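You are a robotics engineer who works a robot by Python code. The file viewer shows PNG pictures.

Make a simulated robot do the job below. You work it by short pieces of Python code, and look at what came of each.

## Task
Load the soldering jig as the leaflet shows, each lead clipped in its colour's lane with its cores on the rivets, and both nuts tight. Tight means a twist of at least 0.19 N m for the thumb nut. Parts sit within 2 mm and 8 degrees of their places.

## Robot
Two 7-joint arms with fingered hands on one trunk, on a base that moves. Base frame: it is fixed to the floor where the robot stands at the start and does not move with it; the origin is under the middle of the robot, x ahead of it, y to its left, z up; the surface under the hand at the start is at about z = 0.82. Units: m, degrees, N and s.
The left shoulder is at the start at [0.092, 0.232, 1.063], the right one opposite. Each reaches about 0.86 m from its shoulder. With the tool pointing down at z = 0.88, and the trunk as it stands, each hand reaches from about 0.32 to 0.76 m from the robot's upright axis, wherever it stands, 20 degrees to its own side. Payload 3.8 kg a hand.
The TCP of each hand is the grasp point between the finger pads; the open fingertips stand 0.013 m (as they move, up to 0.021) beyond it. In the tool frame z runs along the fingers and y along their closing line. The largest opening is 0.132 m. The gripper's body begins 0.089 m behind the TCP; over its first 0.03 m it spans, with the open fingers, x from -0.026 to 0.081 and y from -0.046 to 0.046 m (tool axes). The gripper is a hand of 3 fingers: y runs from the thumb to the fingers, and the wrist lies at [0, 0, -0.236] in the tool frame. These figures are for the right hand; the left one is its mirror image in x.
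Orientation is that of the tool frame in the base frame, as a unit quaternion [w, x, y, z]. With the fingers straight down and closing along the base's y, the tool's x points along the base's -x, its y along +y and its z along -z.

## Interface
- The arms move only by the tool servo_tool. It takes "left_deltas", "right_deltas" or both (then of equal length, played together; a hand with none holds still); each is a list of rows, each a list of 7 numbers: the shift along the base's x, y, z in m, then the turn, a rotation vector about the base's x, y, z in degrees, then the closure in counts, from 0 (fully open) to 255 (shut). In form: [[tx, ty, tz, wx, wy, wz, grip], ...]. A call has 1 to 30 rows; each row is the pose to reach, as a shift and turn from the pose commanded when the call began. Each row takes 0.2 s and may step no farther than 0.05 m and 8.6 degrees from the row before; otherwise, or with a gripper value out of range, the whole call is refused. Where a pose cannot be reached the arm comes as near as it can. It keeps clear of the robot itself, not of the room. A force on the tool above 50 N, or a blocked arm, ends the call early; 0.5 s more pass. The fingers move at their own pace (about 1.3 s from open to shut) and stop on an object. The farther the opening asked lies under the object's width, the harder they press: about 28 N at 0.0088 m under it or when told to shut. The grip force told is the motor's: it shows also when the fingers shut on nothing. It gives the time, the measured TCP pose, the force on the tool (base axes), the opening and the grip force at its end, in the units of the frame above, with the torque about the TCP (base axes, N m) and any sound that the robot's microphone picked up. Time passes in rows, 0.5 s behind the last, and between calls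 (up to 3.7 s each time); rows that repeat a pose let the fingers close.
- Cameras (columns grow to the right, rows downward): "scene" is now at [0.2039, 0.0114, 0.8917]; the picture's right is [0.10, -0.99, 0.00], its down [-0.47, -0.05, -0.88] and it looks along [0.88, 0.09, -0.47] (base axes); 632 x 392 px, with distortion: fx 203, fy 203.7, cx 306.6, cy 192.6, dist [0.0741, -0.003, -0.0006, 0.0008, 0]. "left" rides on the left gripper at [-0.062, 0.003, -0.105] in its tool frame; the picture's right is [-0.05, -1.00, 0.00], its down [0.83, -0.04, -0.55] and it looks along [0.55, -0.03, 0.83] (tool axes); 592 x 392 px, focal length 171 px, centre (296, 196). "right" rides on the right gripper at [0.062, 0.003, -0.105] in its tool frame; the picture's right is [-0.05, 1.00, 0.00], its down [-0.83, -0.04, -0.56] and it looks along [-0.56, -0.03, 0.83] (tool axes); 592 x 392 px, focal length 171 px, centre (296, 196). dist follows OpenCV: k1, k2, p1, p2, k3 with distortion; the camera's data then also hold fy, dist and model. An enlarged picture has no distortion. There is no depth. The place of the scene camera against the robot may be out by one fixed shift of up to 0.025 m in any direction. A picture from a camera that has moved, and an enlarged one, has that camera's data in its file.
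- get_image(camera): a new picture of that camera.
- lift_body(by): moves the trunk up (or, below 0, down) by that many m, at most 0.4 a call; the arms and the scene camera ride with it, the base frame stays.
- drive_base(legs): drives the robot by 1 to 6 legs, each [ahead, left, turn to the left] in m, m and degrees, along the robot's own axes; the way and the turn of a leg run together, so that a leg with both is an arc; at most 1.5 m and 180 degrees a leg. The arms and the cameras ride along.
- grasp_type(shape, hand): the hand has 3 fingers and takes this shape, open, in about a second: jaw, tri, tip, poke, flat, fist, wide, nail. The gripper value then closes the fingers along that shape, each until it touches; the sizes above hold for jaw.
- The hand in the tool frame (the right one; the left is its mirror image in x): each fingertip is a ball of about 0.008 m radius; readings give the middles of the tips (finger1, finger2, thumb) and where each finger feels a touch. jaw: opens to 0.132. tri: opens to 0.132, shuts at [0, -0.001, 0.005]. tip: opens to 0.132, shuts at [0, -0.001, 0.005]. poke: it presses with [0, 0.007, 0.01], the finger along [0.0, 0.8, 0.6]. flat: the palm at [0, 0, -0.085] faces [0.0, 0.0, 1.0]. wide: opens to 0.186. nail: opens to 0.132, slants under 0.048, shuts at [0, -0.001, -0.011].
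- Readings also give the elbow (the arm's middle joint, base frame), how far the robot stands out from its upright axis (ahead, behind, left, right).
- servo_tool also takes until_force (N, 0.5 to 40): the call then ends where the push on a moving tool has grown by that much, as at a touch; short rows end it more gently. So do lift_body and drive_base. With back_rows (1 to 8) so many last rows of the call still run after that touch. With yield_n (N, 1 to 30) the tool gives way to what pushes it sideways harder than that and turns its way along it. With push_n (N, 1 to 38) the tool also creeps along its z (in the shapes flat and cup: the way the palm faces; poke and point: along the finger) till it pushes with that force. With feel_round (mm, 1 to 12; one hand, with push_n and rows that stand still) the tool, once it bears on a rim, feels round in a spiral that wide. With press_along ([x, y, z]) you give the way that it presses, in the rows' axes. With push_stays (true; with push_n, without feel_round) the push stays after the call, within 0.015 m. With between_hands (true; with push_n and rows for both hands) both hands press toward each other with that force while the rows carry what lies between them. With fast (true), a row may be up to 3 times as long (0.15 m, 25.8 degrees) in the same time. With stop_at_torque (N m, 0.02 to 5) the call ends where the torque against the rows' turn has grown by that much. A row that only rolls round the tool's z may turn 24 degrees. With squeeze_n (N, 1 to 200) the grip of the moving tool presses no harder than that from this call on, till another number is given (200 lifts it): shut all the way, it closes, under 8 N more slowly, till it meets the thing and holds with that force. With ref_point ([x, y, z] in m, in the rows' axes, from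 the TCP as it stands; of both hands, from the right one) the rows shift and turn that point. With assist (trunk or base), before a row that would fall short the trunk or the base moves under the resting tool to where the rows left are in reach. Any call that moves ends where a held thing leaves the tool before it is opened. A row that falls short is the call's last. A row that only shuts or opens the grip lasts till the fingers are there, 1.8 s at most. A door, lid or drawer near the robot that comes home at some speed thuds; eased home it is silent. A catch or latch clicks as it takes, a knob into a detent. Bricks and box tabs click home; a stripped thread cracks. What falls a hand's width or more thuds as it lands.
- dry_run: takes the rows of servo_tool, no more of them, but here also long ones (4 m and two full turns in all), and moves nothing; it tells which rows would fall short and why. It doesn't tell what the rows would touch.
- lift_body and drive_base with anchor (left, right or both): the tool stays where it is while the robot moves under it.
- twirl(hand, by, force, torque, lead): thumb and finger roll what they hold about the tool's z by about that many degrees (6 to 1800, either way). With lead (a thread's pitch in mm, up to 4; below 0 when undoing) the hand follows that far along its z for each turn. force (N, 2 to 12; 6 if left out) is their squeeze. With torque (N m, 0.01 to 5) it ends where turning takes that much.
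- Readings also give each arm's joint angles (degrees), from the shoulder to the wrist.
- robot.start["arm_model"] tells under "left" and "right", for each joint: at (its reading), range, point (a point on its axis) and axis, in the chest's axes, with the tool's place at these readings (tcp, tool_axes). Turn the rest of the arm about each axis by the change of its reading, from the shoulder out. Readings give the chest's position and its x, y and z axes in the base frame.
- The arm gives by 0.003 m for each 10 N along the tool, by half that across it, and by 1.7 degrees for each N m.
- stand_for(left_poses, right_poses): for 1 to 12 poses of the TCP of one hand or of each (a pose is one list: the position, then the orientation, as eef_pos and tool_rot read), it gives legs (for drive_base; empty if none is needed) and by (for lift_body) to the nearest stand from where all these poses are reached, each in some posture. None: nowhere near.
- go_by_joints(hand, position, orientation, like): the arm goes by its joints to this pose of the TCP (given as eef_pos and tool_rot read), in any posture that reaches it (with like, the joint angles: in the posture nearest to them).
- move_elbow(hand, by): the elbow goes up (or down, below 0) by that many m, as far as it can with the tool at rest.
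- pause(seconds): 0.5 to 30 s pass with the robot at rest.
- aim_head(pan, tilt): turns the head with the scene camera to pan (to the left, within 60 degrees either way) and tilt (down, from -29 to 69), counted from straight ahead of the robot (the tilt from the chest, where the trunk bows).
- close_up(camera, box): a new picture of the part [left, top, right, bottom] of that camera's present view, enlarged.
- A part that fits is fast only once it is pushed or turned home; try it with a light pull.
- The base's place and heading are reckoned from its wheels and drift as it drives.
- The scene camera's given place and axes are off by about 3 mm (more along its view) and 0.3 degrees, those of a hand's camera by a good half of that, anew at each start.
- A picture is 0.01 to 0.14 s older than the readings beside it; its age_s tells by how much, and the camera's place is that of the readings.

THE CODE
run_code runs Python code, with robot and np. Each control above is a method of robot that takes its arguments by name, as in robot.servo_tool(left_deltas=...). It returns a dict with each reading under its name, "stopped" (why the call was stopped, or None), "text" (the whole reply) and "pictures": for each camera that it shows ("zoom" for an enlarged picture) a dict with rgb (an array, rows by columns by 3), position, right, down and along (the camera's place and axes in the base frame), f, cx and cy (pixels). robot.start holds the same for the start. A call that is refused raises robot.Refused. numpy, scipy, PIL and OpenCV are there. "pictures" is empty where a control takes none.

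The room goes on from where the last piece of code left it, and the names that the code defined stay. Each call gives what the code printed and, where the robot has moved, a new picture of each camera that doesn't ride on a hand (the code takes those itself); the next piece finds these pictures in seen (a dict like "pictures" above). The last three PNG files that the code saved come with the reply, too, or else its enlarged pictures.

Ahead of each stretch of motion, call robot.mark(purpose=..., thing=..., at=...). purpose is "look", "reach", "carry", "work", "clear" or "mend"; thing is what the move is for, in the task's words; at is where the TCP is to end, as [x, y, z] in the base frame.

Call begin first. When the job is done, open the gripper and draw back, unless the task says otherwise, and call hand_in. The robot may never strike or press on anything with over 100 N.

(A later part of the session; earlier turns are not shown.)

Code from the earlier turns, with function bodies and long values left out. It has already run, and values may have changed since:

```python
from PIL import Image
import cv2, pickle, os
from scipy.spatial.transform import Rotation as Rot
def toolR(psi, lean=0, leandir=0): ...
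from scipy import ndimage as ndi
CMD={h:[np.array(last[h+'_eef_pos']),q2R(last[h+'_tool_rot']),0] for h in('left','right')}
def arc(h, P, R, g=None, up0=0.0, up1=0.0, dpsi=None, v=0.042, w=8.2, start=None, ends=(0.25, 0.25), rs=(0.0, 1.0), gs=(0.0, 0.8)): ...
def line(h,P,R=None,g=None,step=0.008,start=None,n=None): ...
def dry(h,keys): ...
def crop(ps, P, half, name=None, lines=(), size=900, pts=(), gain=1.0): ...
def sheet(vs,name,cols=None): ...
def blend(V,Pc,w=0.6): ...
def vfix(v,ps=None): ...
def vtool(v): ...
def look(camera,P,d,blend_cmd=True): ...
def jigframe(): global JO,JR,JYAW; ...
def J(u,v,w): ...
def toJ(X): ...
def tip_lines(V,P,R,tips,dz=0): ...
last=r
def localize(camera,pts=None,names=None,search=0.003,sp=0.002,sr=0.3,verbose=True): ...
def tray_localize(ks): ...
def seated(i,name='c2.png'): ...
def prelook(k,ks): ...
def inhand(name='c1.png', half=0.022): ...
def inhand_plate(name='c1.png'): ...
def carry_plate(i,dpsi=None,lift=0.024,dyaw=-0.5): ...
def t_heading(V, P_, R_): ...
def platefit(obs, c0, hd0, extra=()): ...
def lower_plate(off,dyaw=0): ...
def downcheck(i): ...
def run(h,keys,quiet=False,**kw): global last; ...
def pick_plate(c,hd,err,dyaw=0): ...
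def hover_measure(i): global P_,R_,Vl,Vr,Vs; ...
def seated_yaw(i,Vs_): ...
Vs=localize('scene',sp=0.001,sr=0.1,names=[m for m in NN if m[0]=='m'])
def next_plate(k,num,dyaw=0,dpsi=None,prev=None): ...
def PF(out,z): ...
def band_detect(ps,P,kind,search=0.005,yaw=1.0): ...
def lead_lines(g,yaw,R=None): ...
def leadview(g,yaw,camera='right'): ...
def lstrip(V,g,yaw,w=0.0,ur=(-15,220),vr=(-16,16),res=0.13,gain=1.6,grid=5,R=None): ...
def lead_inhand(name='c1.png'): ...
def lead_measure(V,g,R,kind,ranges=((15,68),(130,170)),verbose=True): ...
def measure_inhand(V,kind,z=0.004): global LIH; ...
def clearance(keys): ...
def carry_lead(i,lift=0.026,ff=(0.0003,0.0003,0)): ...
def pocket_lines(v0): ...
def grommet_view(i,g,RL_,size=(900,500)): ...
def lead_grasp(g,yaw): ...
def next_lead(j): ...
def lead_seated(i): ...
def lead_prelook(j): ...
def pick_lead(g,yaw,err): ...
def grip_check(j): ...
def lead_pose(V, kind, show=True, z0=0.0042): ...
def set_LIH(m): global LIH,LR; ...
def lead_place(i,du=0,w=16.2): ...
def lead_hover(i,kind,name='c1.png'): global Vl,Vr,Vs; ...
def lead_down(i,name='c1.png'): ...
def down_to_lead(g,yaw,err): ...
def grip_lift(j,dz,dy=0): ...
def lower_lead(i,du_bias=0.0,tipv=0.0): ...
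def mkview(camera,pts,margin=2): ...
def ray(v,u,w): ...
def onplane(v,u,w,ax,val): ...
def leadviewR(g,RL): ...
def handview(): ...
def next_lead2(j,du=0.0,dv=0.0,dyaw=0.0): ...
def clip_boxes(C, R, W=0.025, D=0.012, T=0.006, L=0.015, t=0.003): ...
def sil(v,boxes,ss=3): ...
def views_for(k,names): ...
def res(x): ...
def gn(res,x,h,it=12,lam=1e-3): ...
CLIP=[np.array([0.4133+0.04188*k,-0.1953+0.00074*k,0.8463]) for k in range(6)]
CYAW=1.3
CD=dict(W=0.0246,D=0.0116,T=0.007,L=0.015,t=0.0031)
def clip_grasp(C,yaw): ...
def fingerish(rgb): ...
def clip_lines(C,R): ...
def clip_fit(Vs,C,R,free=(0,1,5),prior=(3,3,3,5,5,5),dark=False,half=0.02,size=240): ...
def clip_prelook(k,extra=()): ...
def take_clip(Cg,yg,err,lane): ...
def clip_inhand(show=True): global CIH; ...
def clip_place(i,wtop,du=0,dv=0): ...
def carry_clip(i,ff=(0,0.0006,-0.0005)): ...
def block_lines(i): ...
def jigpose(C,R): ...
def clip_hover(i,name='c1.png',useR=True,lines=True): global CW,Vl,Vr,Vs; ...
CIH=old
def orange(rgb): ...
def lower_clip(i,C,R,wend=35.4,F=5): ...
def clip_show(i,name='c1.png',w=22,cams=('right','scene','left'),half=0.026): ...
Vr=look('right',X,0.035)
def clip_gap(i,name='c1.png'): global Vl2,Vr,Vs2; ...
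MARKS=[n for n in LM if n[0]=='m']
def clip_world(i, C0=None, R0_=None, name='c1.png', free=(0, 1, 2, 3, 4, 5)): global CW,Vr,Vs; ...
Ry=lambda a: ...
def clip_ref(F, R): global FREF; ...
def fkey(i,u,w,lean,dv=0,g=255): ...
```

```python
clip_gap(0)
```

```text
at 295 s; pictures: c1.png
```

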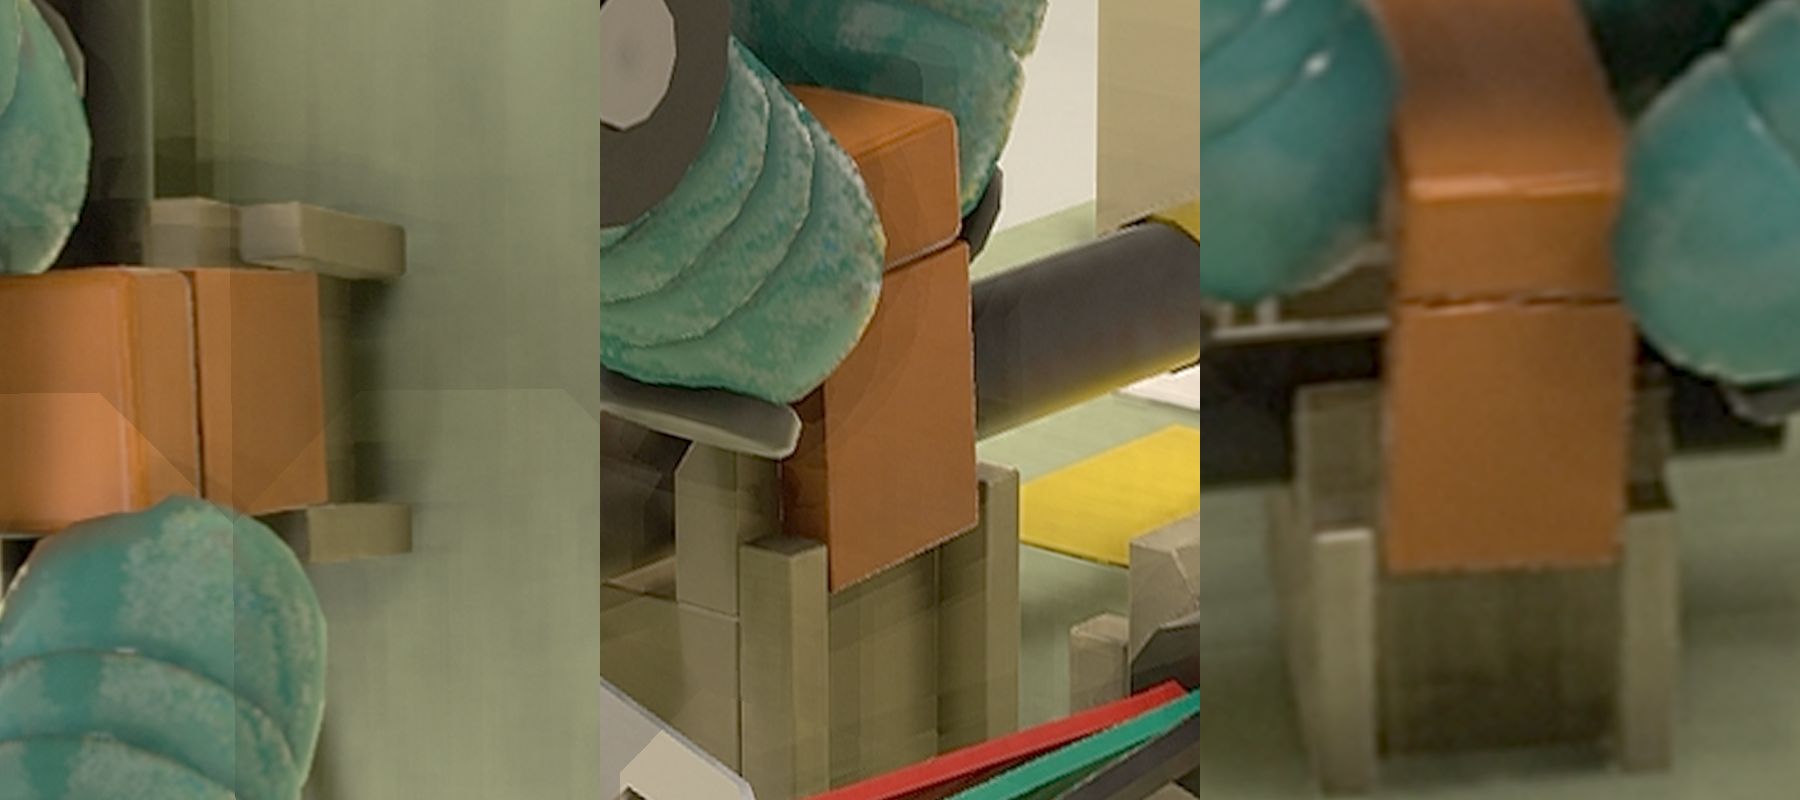

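```python
Rup=toolR(90+JYAW)
def over_clip(i,wn=38.5,ny=0.0203,ff=(0.0003,0.0010,-0.0005)):
    Pc,Rc,_=CMD['right']; Pp=J(55.25,105-42*i,wn)-Rup@[0,ny,0.015]+ff
    robot.mark(purpose='work',thing='clip',at=(Pp-[0,0,0.0105]).tolist())
    keys=[(Pc,Rc,214)]+arc('right',Pp,Rup,up0=0.022,up1=0.004,v=0.012,start=(Pc,Rc,214),ends=(0,0.6)); print(len(keys),[toJ(k[0]).tolist() for k in keys]); return keys
run('right',over_clip(0));
```

```text
5 [[53.9, 106.7, 37.7], [56.2, 106.7, 48.1], [64.2, 106.4, 54.9], [70.5, 106.2, 55.7], [75.9, 106.0, 53.0]]
t 297.0 stop: None | pos [0.3139 0.2081 0.8854] err mm [ 0.9 -1.5  0.2] rot err [-0.1  0.1 -0.1] F [0.1, 0.0, 0.3] M [0.0, 0.03, -0.02] w 0.0194 gf 0.1
   tips [[0.012, 0.0182, 0.0049], [-0.0119, 0.0189, 0.006], [-0.0005, -0.0202, 0.0046]] q [120.2, 33.0, -70.2, 89.0, -85.4, 95.5, 101.4]
   > right joints allow a turn about the tool's z of: [70.0, -270.0]
at 297 s; pictures: scene
```

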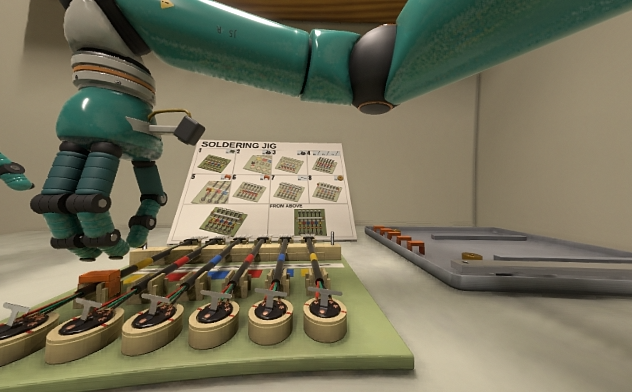

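```python
clip_show(0,w=26)
```

```text
at 297 s; pictures: c1.png
```

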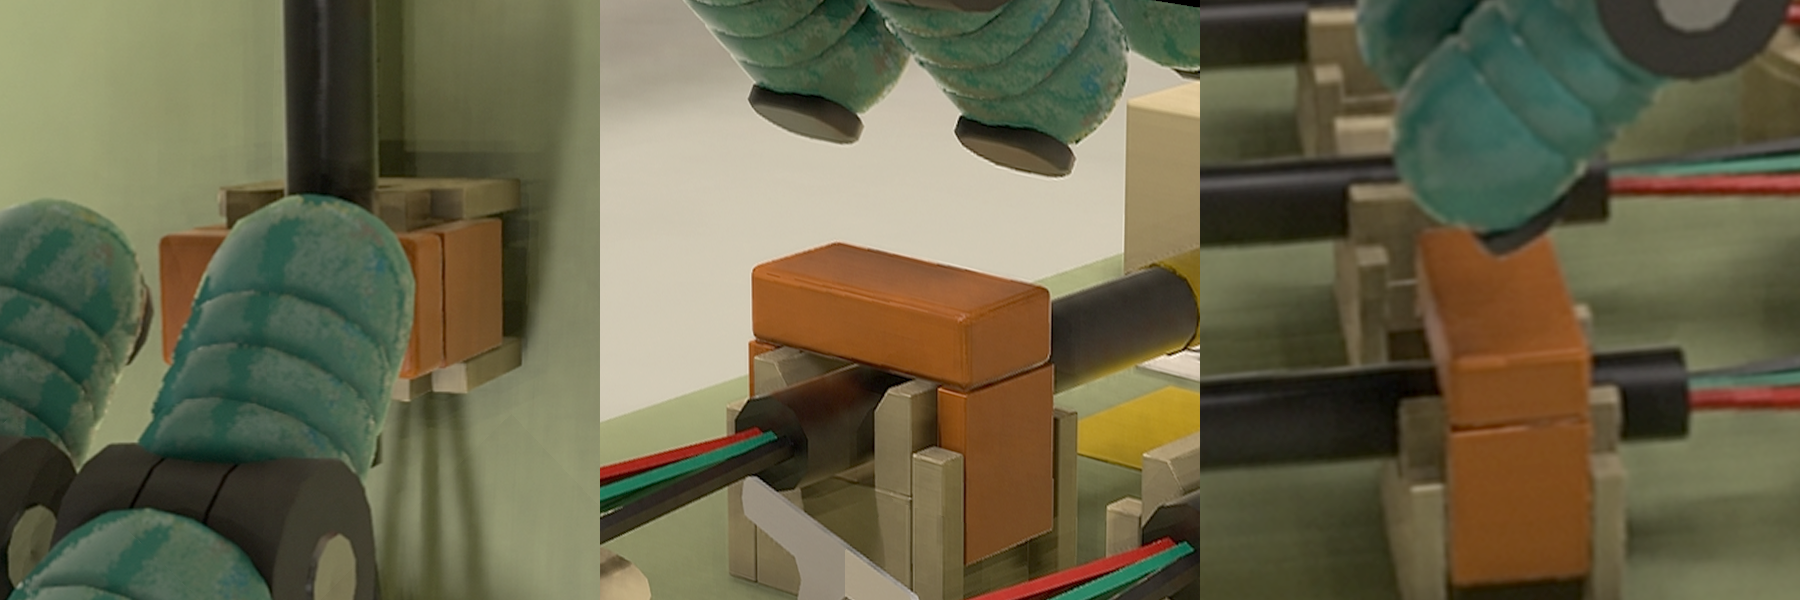

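```python
Pc,Rc,_=CMD['right']; P1=Pc+JR@np.array([-0.001,0,0])
r=run('right',[(P1-[0,0,d],Rc,214) for d in (0.0045,0.009,0.011,0.0125,0.014,0.0155,0.017,0.018)],until_force=16); print(toJ(CMD['right'][0])); print(r['text'])
```

```text
t 299.1 stop: None | pos [0.3113 0.2092 0.8744] err mm [-0.7 -0.4  7.2] rot err [0.1 0.2 0.1] F [-0.6, -2.8, 13.0] M [-0.02, 0.22, 0.04] w 0.0206 gf 0.0
   tips [[0.0121, 0.0175, 0.0045], [-0.0121, 0.0171, 0.0037], [-0.0001, -0.0202, 0.0035]] q [119.0, 32.7, -70.8, 89.4, -86.3, 94.5, 101.6]
   > right_touch: [[0.011, 0.0153, 0.0127], [-0.0088, 0.0161, 0.0141], -]
   > right joints allow a turn about the tool's z of: [70.0, -270.0]
   > heard: snap
[ 74.9 106.   35. ]
time_s: 299.1
left_eef_pos: [0.3281, 0.4085, 0.9495]
left_tool_rot: [-0.152, -0.69, 0.691, -0.152]
left_force: [0.3, -0.7, -0.1]
left_moment: [0.02, 0.0, 0.03]
left_grip_width: 0.132
left_grasp_force: 0.1
left_shape: jaw
left_fingertips: [[-0.0124, 0.0743, 0.0043], [0.012, 0.0729, 0.0045], [-0.0007, -0.0751, 0.0043]]
left_joint angles: [119.2, 74.0, -78.9, 76.5, -54.1, 90.6, 10.8]
left_elbow: [0.0293, 0.5308, 1.1335]
right_eef_pos: [0.3113, 0.2092, 0.8744]
right_tool_rot: [0.001, 0.717, -0.697, -0.002]
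right_force: [-0.6, -2.8, 13.0]
right_moment: [-0.02, 0.22, 0.04]
right_grip_width: 0.0206
right_grasp_force: 0.0
right_shape: tip
right_fingertips: [[0.0121, 0.0175, 0.0045], [-0.0121, 0.0171, 0.0037], [-0.0001, -0.0202, 0.0035]]
right_touch: [[0.011, 0.0153, 0.0127], [-0.0088, 0.0161, 0.0141], -]
right_joint angles: [119.0, 32.7, -70.8, 89.4, -86.3, 94.5, 101.6]
right_elbow: [0.352, -0.0841, 1.0844]
right joints allow a turn about the tool's z of: [70.0, -270.0]
trunk travel left (down, up): [-0.356, 0.125]
robot x, y, heading: [-0.1218, -0.0022, 20.0]
stands out: [0.652, 0.28, 0.516, 0.316]
chest position: [-0.0792, 0.0131, 1.0553]
chest axes: [[0.8246, 0.304, -0.4771], [-0.3458, 0.9383, 0.0002], [0.4477, 0.1648, 0.8788]]
head pan, tilt: [-21.9, 0.1]
heard: snap
at 299 s; pictures: scene
```

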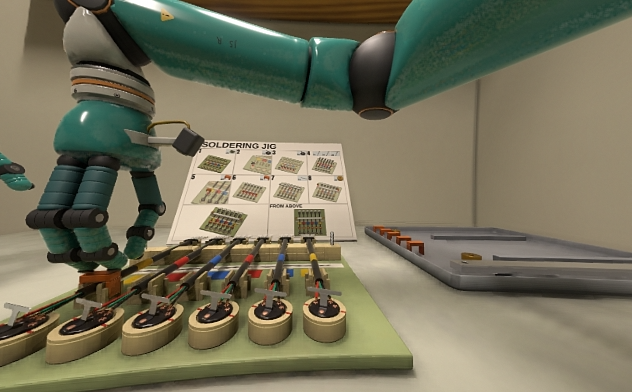

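```python
clip_show(0,w=26)
```

```text
at 299 s; pictures: c1.png
```

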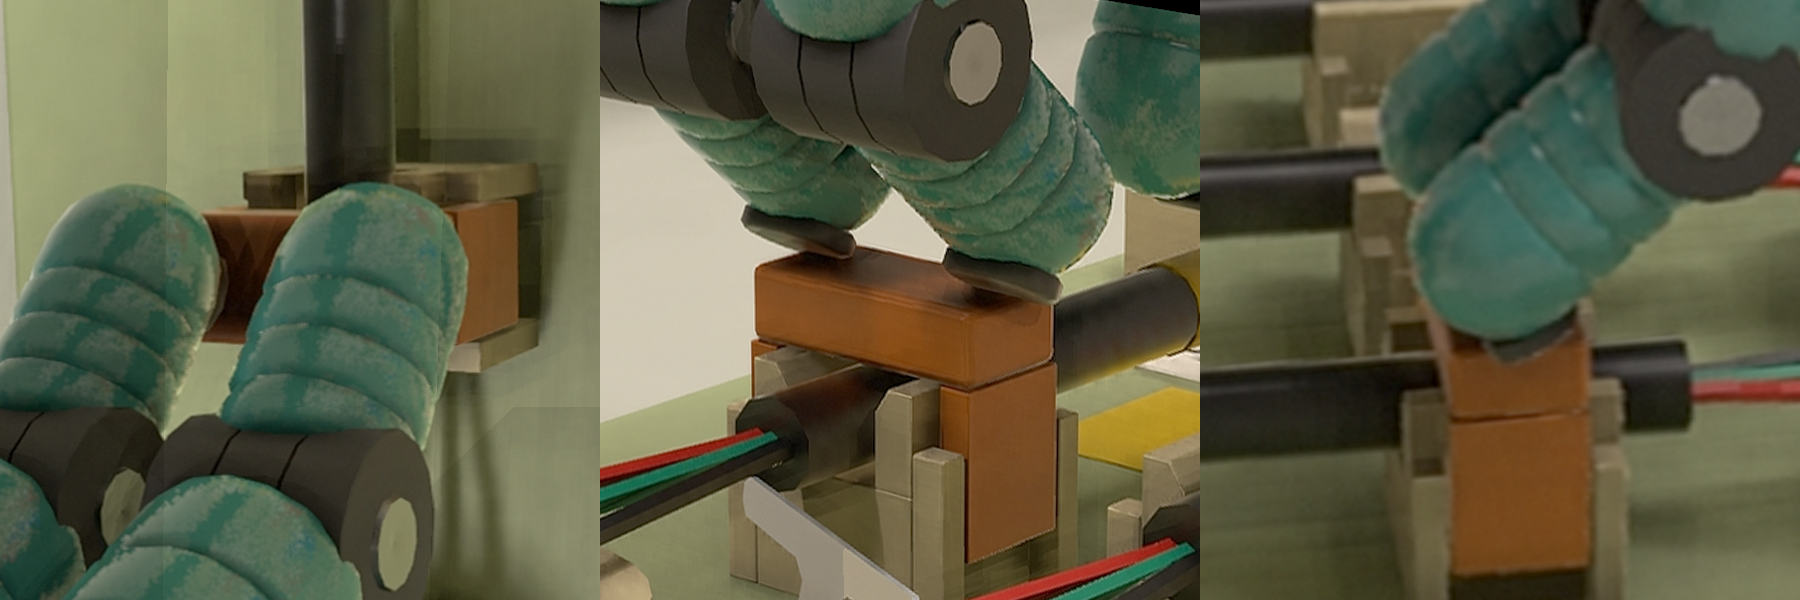

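```python
def next_clip(k):
    Pc,Rc,_=CMD['right']; Pg,Rg=clip_grasp(CLIP[k],CYAW); Pg=Pg+[-0.0007,0.0004,0]
    robot.mark(purpose="reach", thing="clip", at=Pg.tolist())
    keys=line('right',Pc+[0,0,0.014],n=1)
    keys+=arc('right',Pg+[0,0,0.03],Rg,g=214,up0=0.06,up1=0.04,ends=(0.4,0.45),v=0.045,start=keys[-1]); keys+=line('right',Pg+[0,0,0.022],start=keys[-1],n=1)
    print(len(keys),[(round(float(q[0][0]),2),round(float(q[0][1]),2),round(float(q[0][2]),3)) for q in keys])
    return run('right',keys)
next_clip(1);
```

```text
14 [(0.31, 0.21, 0.881), (0.32, 0.2, 0.895), (0.32, 0.18, 0.905), (0.34, 0.14, 0.913), (0.35, 0.09, 0.917), (0.37, 0.05, 0.918), (0.38, 0.01, 0.917), (0.4, -0.03, 0.915), (0.41, -0.07, 0.912), (0.43, -0.12, 0.906), (0.44, -0.16, 0.898), (0.45, -0.18, 0.89), (0.45, -0.19, 0.878), (0.45, -0.19, 0.87)]
t 302.3 stop: None | pos [ 0.4567 -0.1942  0.8691] err mm [ 2.2 -0.  -0.8] rot err [-0.1  0.1  0.2] F [0.4, -0.1, 0.2] M [-0.04, -0.05, -0.01] w 0.02 gf 0.0
   tips [[0.0111, 0.0199, 0.0046], [-0.0117, 0.0187, 0.0052], [-0.0001, -0.0202, 0.0035]] q [93.0, 96.5, -61.2, 107.5, -80.1, 87.4, 54.1]
   > right joints allow a turn about the tool's z of: [110.0, -220.0]
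at 302 s; pictures: scene
```

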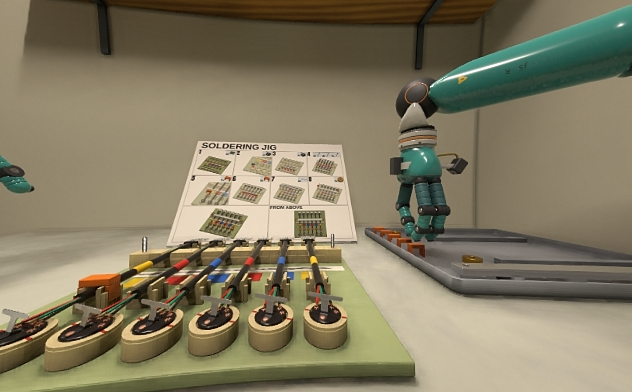

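```python
def clip_seen(i):
    X=J(45,105-42*i,20); return [crop(vfix(look('scene',X,0.04)),X,0.03,size=(600,500),gain=1.4)]
CD['D']=0.0117
Cg,yg,err=clip_prelook(1,clip_seen(0))
```

```text
tool-cmd [ 1.3  -0.2  -0.63] 0.16
fit {'x': 0.94, 'y': 0.86, 'rz': -1.27} rms 0.045
[ 0.45609915 -0.19367541  0.8463    ] 0.033674087467183415
at 302 s; pictures: c1.png
```

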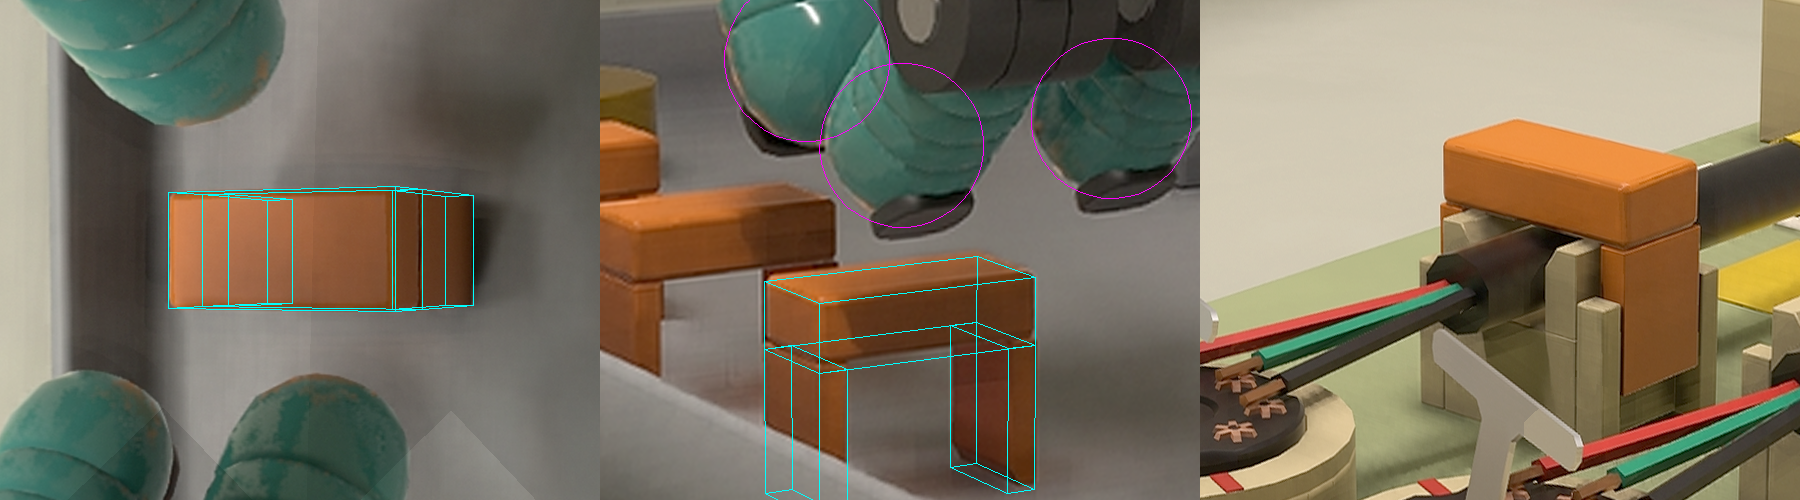

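```python
take_clip(Cg+[0,0,0.0004],yg+0.5,[0,0,-0.0003],1);
```

```text
t 304.6 stop: None | pos [ 0.4555 -0.1943  0.8501] err mm [ 0.9 -0.8  1.5] rot err [-0.1  0.1  0.3] F [-0.2, 0.2, -0.6] M [0.0, 0.03, -0.04] w 0.0076 gf 6.3
   tips [[0.012, 0.0131, 0.0051], [-0.012, 0.0119, 0.0058], [0.0007, -0.0123, 0.0036]] q [90.8, 95.9, -62.1, 108.1, -81.8, 84.6, 55.6]
   > left_mean force: [-0.04, 0.35, -0.07]
   > right_mean force: [-0.5, -0.22, -0.3]
   > right_touch: [[0.0122, 0.0068, 0.005], [-0.0103, 0.0059, 0.0052], [0.0006, -0.0046, 0.0037]]
   > right joints allow a turn about the tool's z of: [110.0, -220.0]
t 305.5 stop: None | pos [ 0.4559 -0.1929  0.8606] err mm [1.3 0.6 0. ] rot err [-0.1  0.1  0.3] F [-0.1, -0.6, -0.5] M [-0.01, 0.05, 0.01] w 0.0078 gf 7.5
   tips [[0.012, 0.0131, 0.0051], [-0.0118, 0.0121, 0.0054], [0.0007, -0.0123, 0.0036]] q [91.9, 96.2, -61.2, 108.0, -80.9, 86.3, 55.6]
   > right_touch: [[0.0122, 0.0072, 0.0054], [-0.0107, 0.0054, 0.0051], [0.0002, -0.0047, 0.004]]
   > right joints allow a turn about the tool's z of: [110.0, -220.0]
at 305 s; pictures: scene
```

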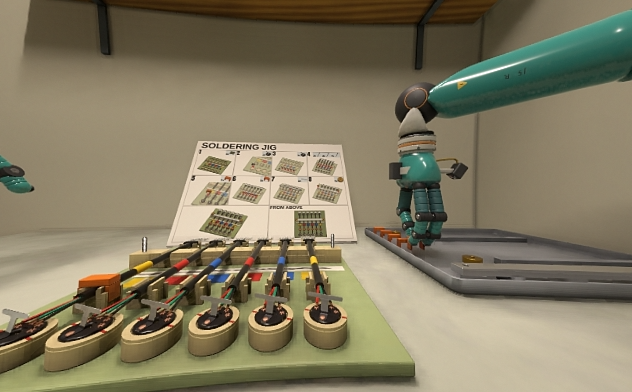

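```python
def clip_inhand(show=True,z0=0.002):
    global CIH
    Pc,Rc,_=CMD['right']; V=look('right',Pc-[0,0,0.012],0.03); P_,R_=vtool(V)
    C0=P_+R_@np.array([0,-0.0002,z0]); R0_=R_@toolR(90).T
    C,R=clip_fit([V],C0,R0_,free=(0,1,2,3,4,5),prior=(2,2,0.3,0.7,4,4))
    CIH=((C-P_)@R_,R_.T@R); print('in hand mm',np.round(CIH[0]*1e3,2))
    if show:
        Vs2=look('scene',C,0.03); L=clip_lines(C,R)
        sheet([crop(vfix(V),C-[0,0,0.005],0.025,lines=L,size=(800,600),gain=1.3),crop(vfix(Vs2),C-[0,0,0.008],0.03,lines=L+tip_lines(Vs2,P_,R_,last['right_fingertips']),size=(800,600),gain=1.3)],'c1.png')
clip_inhand()
```

```text
fit {'x': -0.53, 'y': 0.56, 'z': 0.21, 'rx': -0.3, 'ry': -3.15, 'rz': -1.13} rms 0.064
in hand mm [-0.56  0.33  1.79]
at 305 s; pictures: c1.png
```

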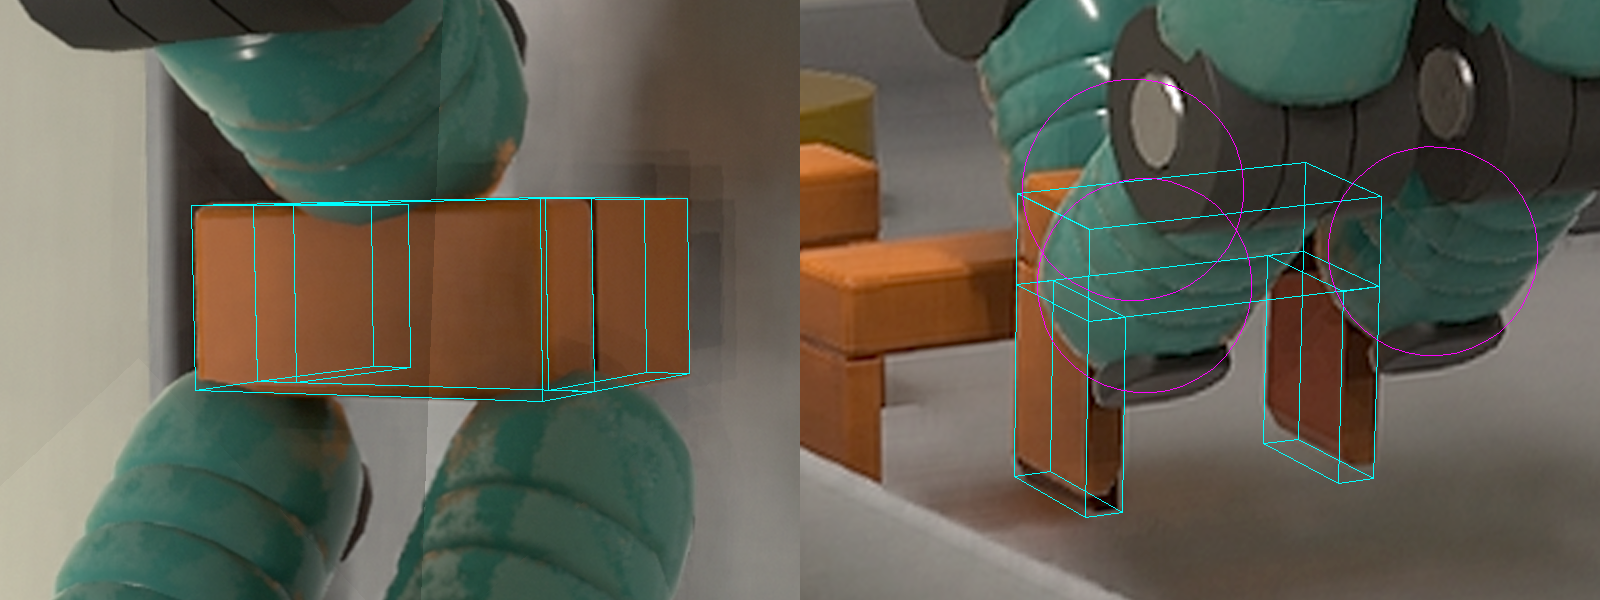

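```python
def carry_clip(i,ff=(0,1.0,-0.5)):
    Pc,Rc,_=CMD['right']; C,R=Pc+Rc@CIH[0],Rc@CIH[1]; clip_ref(C+R@[-0.006,0,-0.022],R)
    Pp,Rp,_=fkey(i,51.4+ff[0],24.5+ff[2],-8,dv=ff[1])
    keys=arc('right',Pp+[0,0,0.007],Rp,up0=0.065,up1=0.035,v=0.04,ends=(0.3,0.35)); keys+=line('right',Pp,start=keys[-1],n=1)
    print(len(keys),[toJ(k[0]).round().tolist() for k in keys]); return keys
keys=carry_clip(1); dry('right',keys); run('right',keys);
```

```text
14 [[205.0, -297.0, 39.0], [198.0, -280.0, 52.0], [184.0, -247.0, 64.0], [170.0, -212.0, 71.0], [155.0, -177.0, 76.0], [140.0, -142.0, 78.0], [125.0, -106.0, 80.0], [111.0, -71.0, 80.0], [96.0, -36.0, 79.0], [81.0, -0.0, 76.0], [66.0, 34.0, 70.0], [58.0, 55.0, 64.0], [54.0, 63.0, 55.0], [54.0, 63.0, 48.0]]
every row is in reach
t 308.6 stop: None | pos [0.295  0.1668 0.8787] err mm [ 2.2  0.3 -1.9] rot err [-0.1 -0.   0.1] F [0.3, 1.1, -0.4] M [0.02, 0.01, -0.02] w 0.0078 gf 7.4
   tips [[0.012, 0.0131, 0.0051], [-0.0118, 0.0121, 0.0054], [0.0007, -0.0123, 0.0036]] q [116.9, 38.4, -69.4, 104.7, -89.8, 96.2, 109.3]
   > right_touch: [[0.0113, 0.0069, 0.0052], [-0.0114, 0.0064, 0.0059], [0.0003, -0.0057, 0.0042]]
   > right joints allow a turn about the tool's z of: [60.0, -280.0]
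at 309 s; pictures: scene
```

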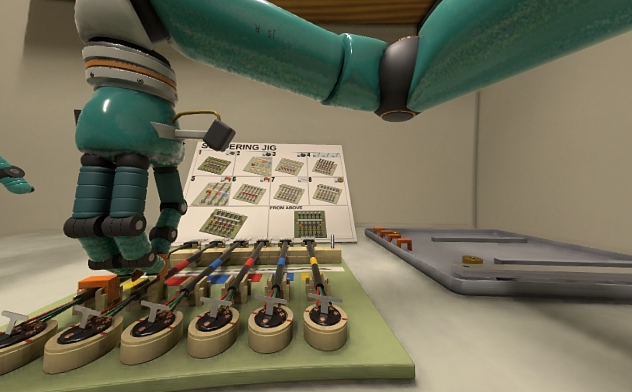

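```python
def block_boxes(i):
    v0=105-42*i; sg=np.array([[a,b,c] for a in(-1,1) for b in(-1,1) for c in(-1,1)]); B=[]
    def bx(c,h): return np.array([J(*(np.array(c)+s*np.array(h))) for s in sg])
    B.append(bx((55.25,v0,6),(9.15,9,6)))
    for s in(-1,1):
        B.append(bx((55.25,v0+7.6*s,10.4),(9.15,1.4,10.4)))
        for u in (47.4,63.1): B.append(bx((u,v0+10.7*s,7.85),(1.3,1.7,7.85)))
    return B
def beige(rgb):
    a=cv2.GaussianBlur(np.asarray(rgb,np.float32),(0,0),0.8)+3; return np.clip(((a[...,0]-a[...,1])/a[...,1]-0.0)/0.06,0,1)
def shifted(V,t):
    W=dict(V); W['_ps']=[dict(p,position=p['position']+t) for p in vfix(V)]; return W
_vfix=globals().get('_vfix',vfix)
def vfix(v,ps=None):
    return v['_ps'] if isinstance(v,dict) and '_ps' in v else _vfix(v,ps)
def fix_on_blocks(V,i,show=False):
    ks=[k for k in (i,i+1) if k<6]; vs=[crop(vfix(V),J(55.25,105-42*k,8),0.022,size=300) for k in ks]; M=[];Wt=[]
    for v,k in zip(vs,ks):
        rgb=v['rgb']; s=sil(v,block_boxes(k)); band=(cv2.dilate(s,np.ones((25,25)))>0)&(cv2.erode(s,np.ones((25,25)))<1)
        lead=sil(v,[np.array([J(u,105-42*k+a,16.4+b) for u in(0,150) for a in(-5.5,5.5) for b in(-4,4.5)])])>0
        occ=fingerish(rgb)|(orange(rgb)>0.5)|(rgb.sum(2)==0)
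        occ=ndi.binary_dilation(ndi.binary_opening(occ,iterations=2),iterations=6)|lead
        M.append(beige(rgb)); Wt.append(band&~occ)
    def res(x): return np.concatenate([(cv2.GaussianBlur(sil(dict(v,position=v['position']+JR@x*1e-3),block_boxes(k)),(0,0),1.5)-m)[w] for v,k,m,w in zip(vs,ks,M,Wt)]+[x/np.array([1,1,0.5])*2])
    x,e=gn(res,np.zeros(3),0.12,it=25); print('camera shift on blocks',np.round(x,2),'rms %.3f'%e)
    if show:
        o=[]
        for v,k,m,w in zip(vs,ks,M,Wt):
            s=sil(dict(v,position=v['position']+JR@x*1e-3),block_boxes(k)); o.append(dict(im=Image.fromarray((np.stack([m,s,w*0.5],-1)*255).astype('uint8')).resize((450,450)))); o.append(dict(im=v['im'].resize((450,450))))
        sheet(o,'c2.png')
    return shifted(V,JR@x*1e-3),JR@x*1e-3
def clip_world(i,name='c1.png',show=False):
    global Vr,Vs,CW
    v0=105-42*i; X=J(55.25,v0,25)
    Vs=localize('scene',names=MARKS,sp=0.002,sr=0.3); Vs['ps']=look('scene',X,0.035)['ps']
    V=mkview('right',[J(u,v,w) for u in (25,85) for v in (v0-65,v0+25) for w in (0,50)]); blend(V,CMD['right'][0])
    P_,R_=vtool(V); Vr,t=fix_on_blocks(V,i,show); P_=P_+t; print('tool-cmd',np.round((P_-CMD['right'][0])*1e3,2))
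    C,R=P_+R_@CIH[0],R_@CIH[1]; print('by the hand',*jigpose(C,R),'front edge',toJ(C+R@[-0.006,0,-0.022]))
    C,R=clip_fit([Vr,Vs],C,R,free=(0,1,2,3,4,5),prior=(1.5,1.5,1.5,0.5,2,1.5),dark=True); print('fitted     ',*jigpose(C,R),'front edge',toJ(C+R@[-0.006,0,-0.022])); CW=(C,R)
    L=clip_lines(C,R)+block_lines(i); wm=toJ(C)[2]-18
    sheet([crop(vfix(Vr),J(55.25,v0-5,wm),0.023,lines=L,size=(900,750),gain=1.5),crop(vfix(Vs),J(55.25,v0,wm),0.027,lines=L,size=(900,750),gain=1.5)],name)
    return C,R
C,R=clip_world(1,show=True)
```

```text
scene 9 of 9 med 0.04 [-0.13  0.08 -0.11] [ 0.01  0.04 -0.03]
camera shift on blocks [ 0.45 -1.34  0.  ] rms 0.172
tool-cmd [ 0.72 -0.99 -0.69]
by the hand [55.  63.  45.9] [58.  62.9 24.1] [-0.17 -7.88  0.08] front edge [52.  62.9 23.3]
fit {'x': 0.15, 'y': 0.39, 'z': 1.05, 'rx': 0.4, 'ry': -0.42, 'rz': 0.64} rms 0.230
fitted      [55.  63.4 47. ] [58.2 63.5 25.2] [ 0.18 -8.3   0.75] front edge [52.2 63.4 24.4]
at 309 s; pictures: c2.png, c1.png
```

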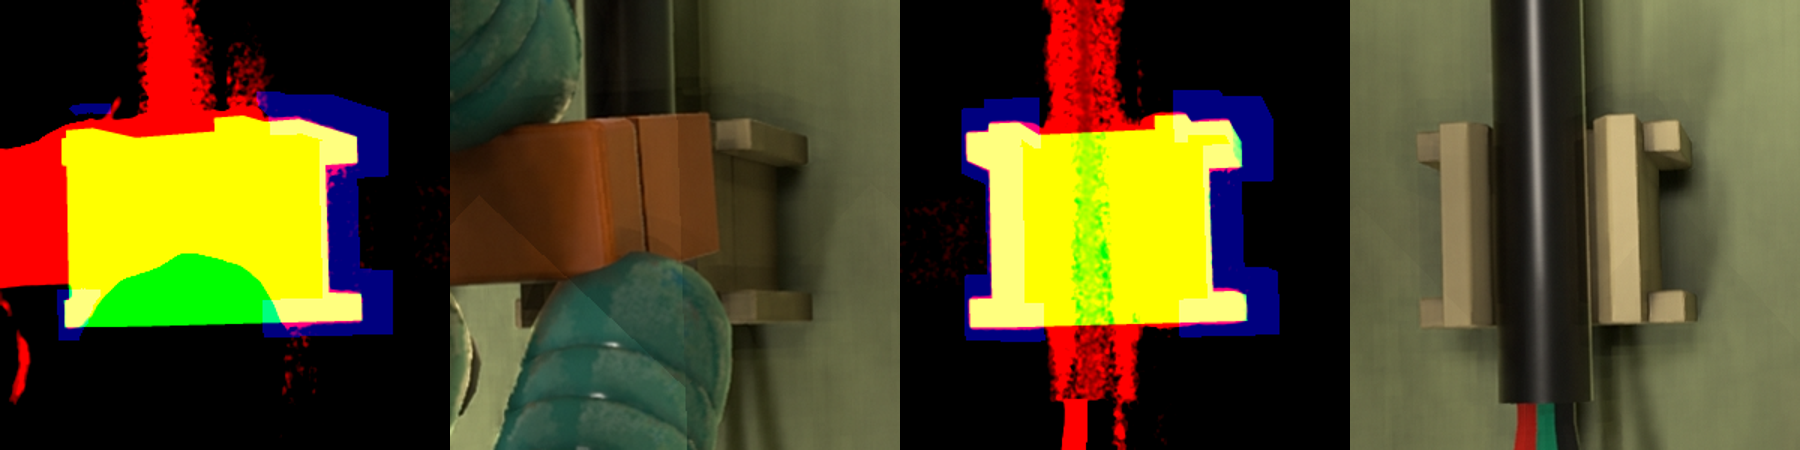

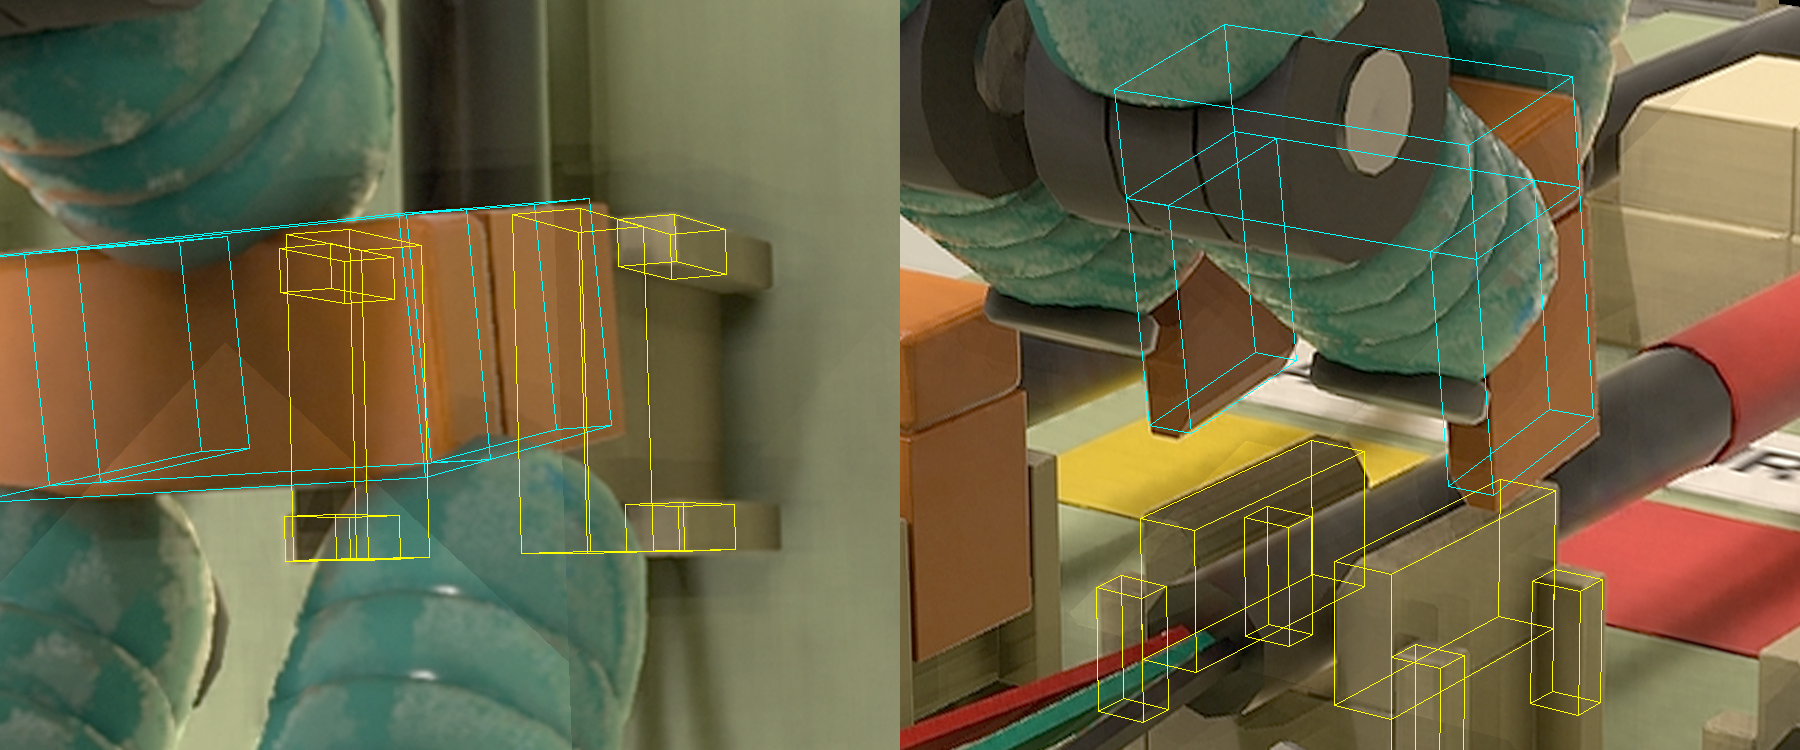

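```python
def clip_world(i,name='c1.png',show=False,refit=True):
    global Vr,Vs,CW
    v0=105-42*i; X=J(55.25,v0,25)
    Vs=localize('scene',names=MARKS,sp=0.002,sr=0.3); Vs['ps']=look('scene',X,0.035)['ps']
    V=mkview('right',[J(u,v,w) for u in (25,85) for v in (v0-65,v0+25) for w in (0,50)]); blend(V,CMD['right'][0])
    P_,R_=vtool(V); Vr,t=fix_on_blocks(V,i,show); P_=P_+t; print('tool-cmd',np.round((P_-CMD['right'][0])*1e3,2))
    C,R=P_+R_@CIH[0],R_@CIH[1]; print('by the hand',*jigpose(C,R),'front edge',toJ(C+R@[-0.006,0,-0.022])); CW=(C,R)
    L=clip_lines(C,R)+block_lines(i); wm=toJ(C)[2]-18
    sheet([crop(vfix(Vr),J(55.25,v0-5,wm),0.023,lines=L,size=(900,750),gain=1.5),crop(vfix(Vs),J(55.25,v0,wm),0.0225,lines=L,size=(900,750),gain=1.5)],name)
    return C,R
C,R=clip_world(1)
```

```text
scene 9 of 9 med 0.04 [-0.14  0.08 -0.11] [ 0.01  0.05 -0.03]
camera shift on blocks [ 0.46 -1.34 -0.  ] rms 0.177
tool-cmd [ 0.72 -0.98 -0.7 ]
by the hand [55.  63.  45.9] [58.  62.9 24.1] [-0.17 -7.88  0.08] front edge [52.  62.9 23.3]
at 309 s; pictures: c1.png
```

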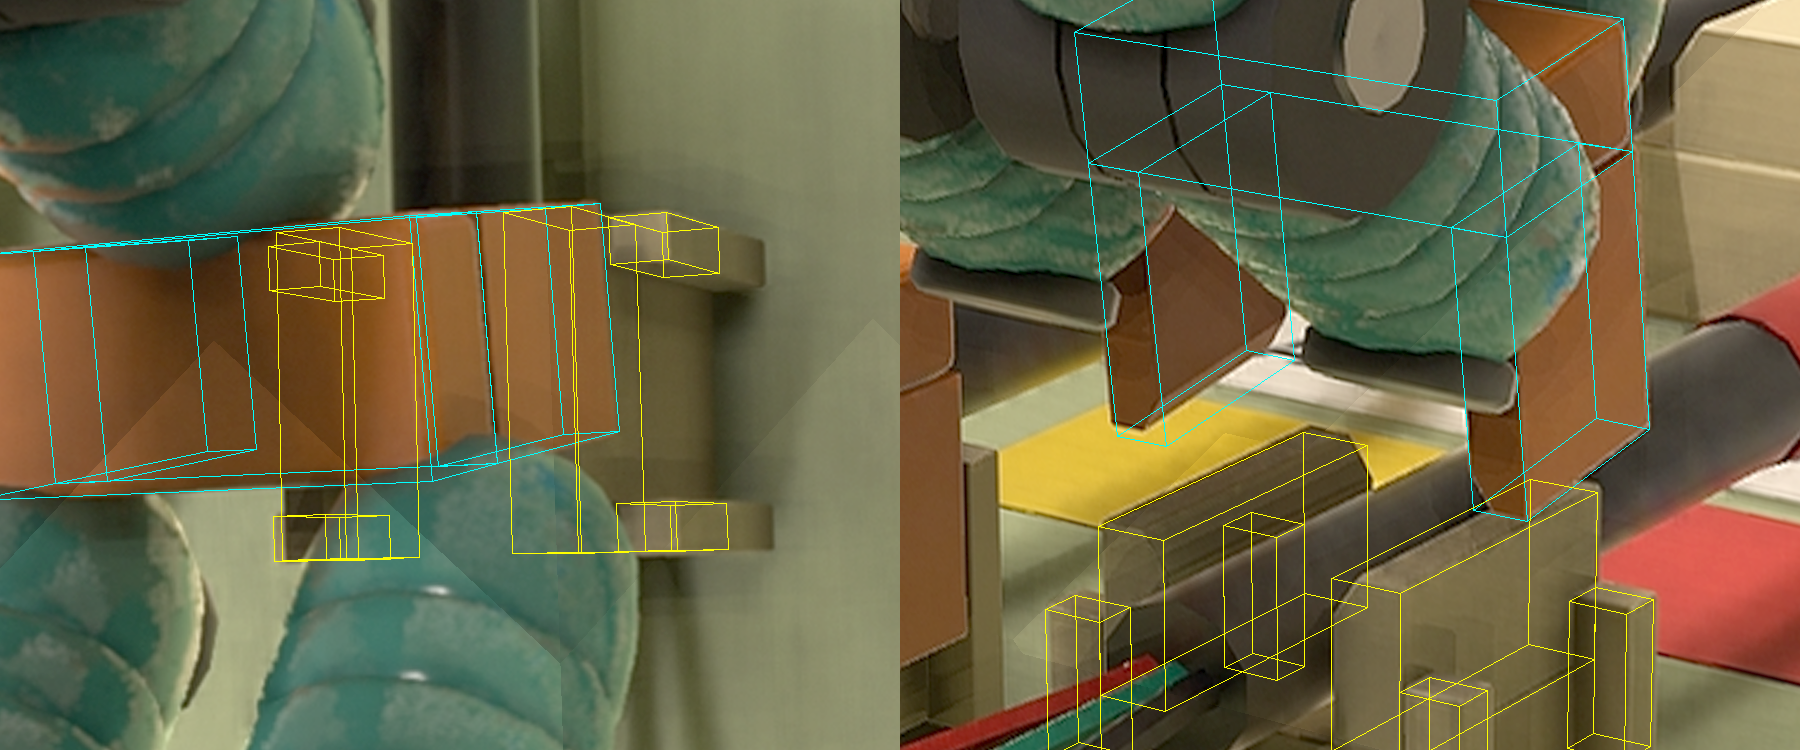

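```python
def insert_clip(i,C,R,corr=(0,0,0)):
    clip_ref(C+R@[-0.006,0,-0.022]+JR@np.array(corr)*1e-3,R)
    return run('right',[fkey(i,*a) for a in ((51.3,21.6,-8),(51.1,19.0,-8),(50.9,16.7,-8),(50.1,15.5,-8),(49.2,14.5,-8),(48.3,13.9,-7),(48.1,13.7,-3.5),(48.2,13.4,-0.5))],until_force=5)
insert_clip(1,C,R,(0,0.15,0));
```

```text
t 310.7 stop: None | pos [0.2916 0.1652 0.87  ] err mm [-0.5 -1.2 -0.2] rot err [0.4 0.2 0.2] F [2.1, 0.4, -0.2] M [-0.03, -0.06, -0.01] w 0.0076 gf 7.0
   tips [[0.012, 0.0131, 0.0051], [-0.0118, 0.0121, 0.0054], [0.0007, -0.0123, 0.0036]] q [113.8, 39.1, -67.6, 101.1, -85.6, 94.7, 104.7]
   > right_touch: [[0.0127, 0.0051, 0.0053], [-0.0111, 0.0065, 0.0042], [0.0013, -0.0058, 0.0052]]
   > right joints allow a turn about the tool's z of: [70.0, -270.0]
at 311 s; pictures: scene
```

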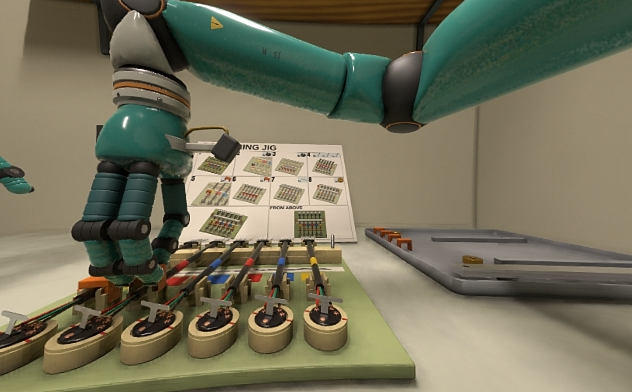

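```python
clip_gap(1)
```

```text
at 311 s; pictures: c1.png
```

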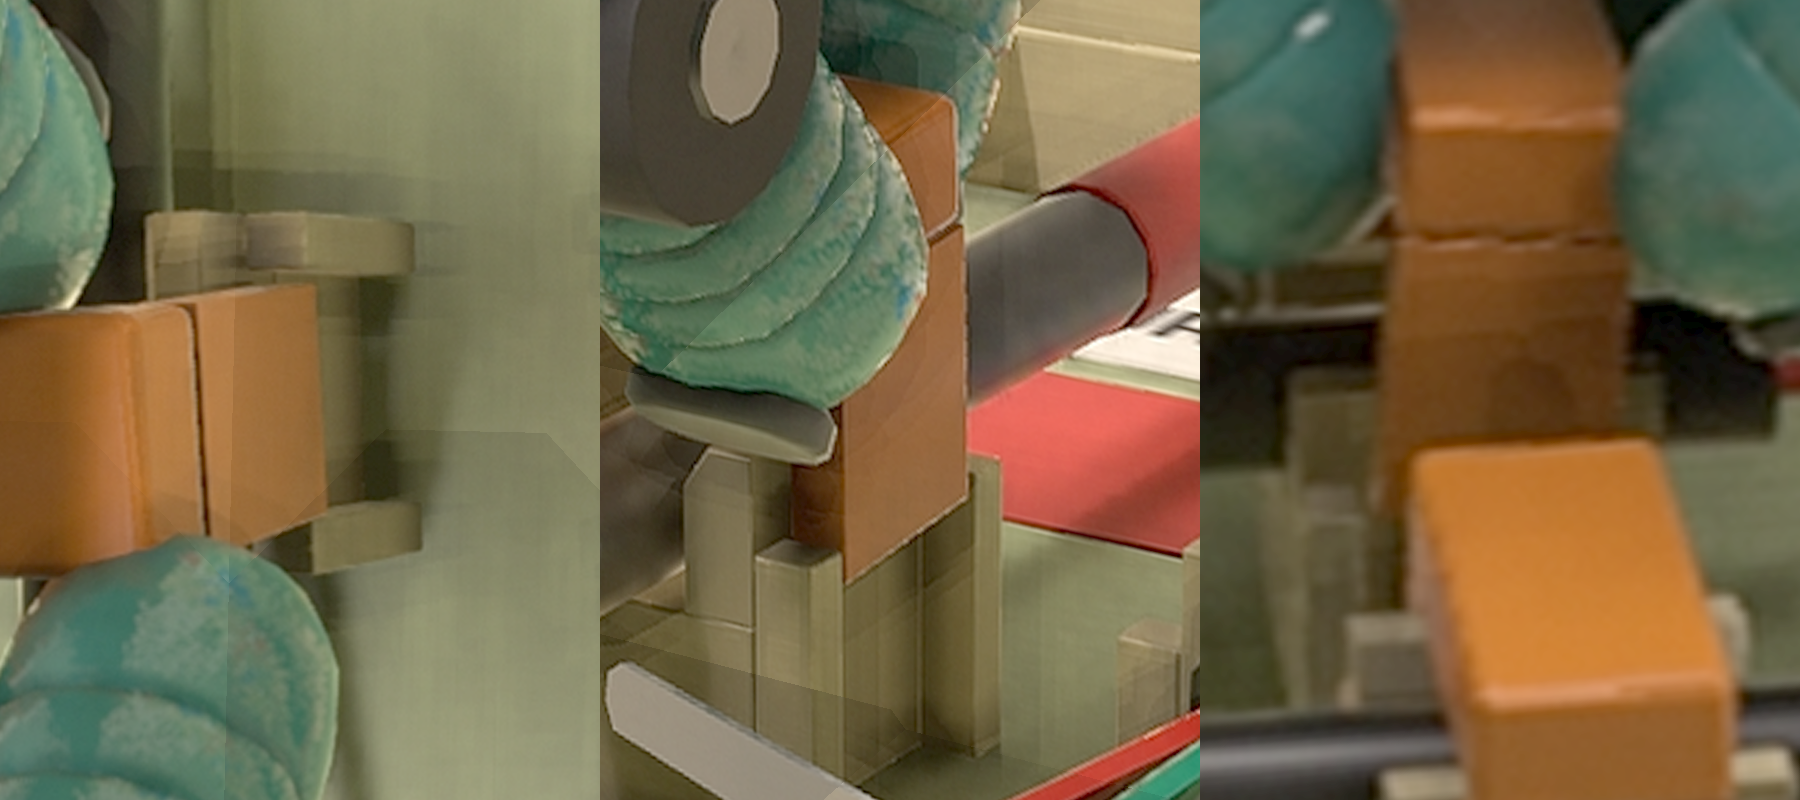

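```python
def over_clip(i,wn=37.5,ny=0.0193,ff=(0.0003,0.0012,-0.0005),deeper=0.8):
    k0=fkey(i,48.5,13.4-deeper,0.3); Pc,Rc,_=k0; Pp=J(55.25,105-42*i,wn)-Rup@[0,ny,0.015]+ff
    robot.mark(purpose='work',thing='clip',at=(Pp-[0,0,0.0095]).tolist())
    return [k0,(Pc,Rc,214)]+arc('right',Pp,Rup,up0=0.022,up1=0.004,v=0.012,start=(Pc,Rc,214),ends=(0,0.6))
run('right',over_clip(1));
```

```text
t 313.1 stop: None | pos [0.3137 0.1669 0.8837] err mm [ 0.5 -0.9 -0.5] rot err [0.1 0.1 0.3] F [0.8, 0.2, -0.1] M [0.01, 0.0, 0.0] w 0.0211 gf 0.0
   tips [[0.0116, 0.0194, 0.0048], [-0.0123, 0.0185, 0.0055], [0.0003, -0.0192, 0.0045]] q [115.8, 39.4, -67.7, 98.5, -86.3, 96.4, 103.4]
   > right joints allow a turn about the tool's z of: [70.0, -270.0]
at 313 s; pictures: scene
```

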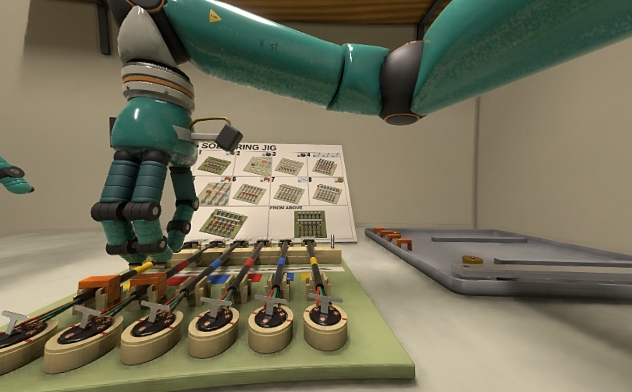

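```python
clip_show(1,w=26)
```

```text
at 313 s; pictures: c1.png
```

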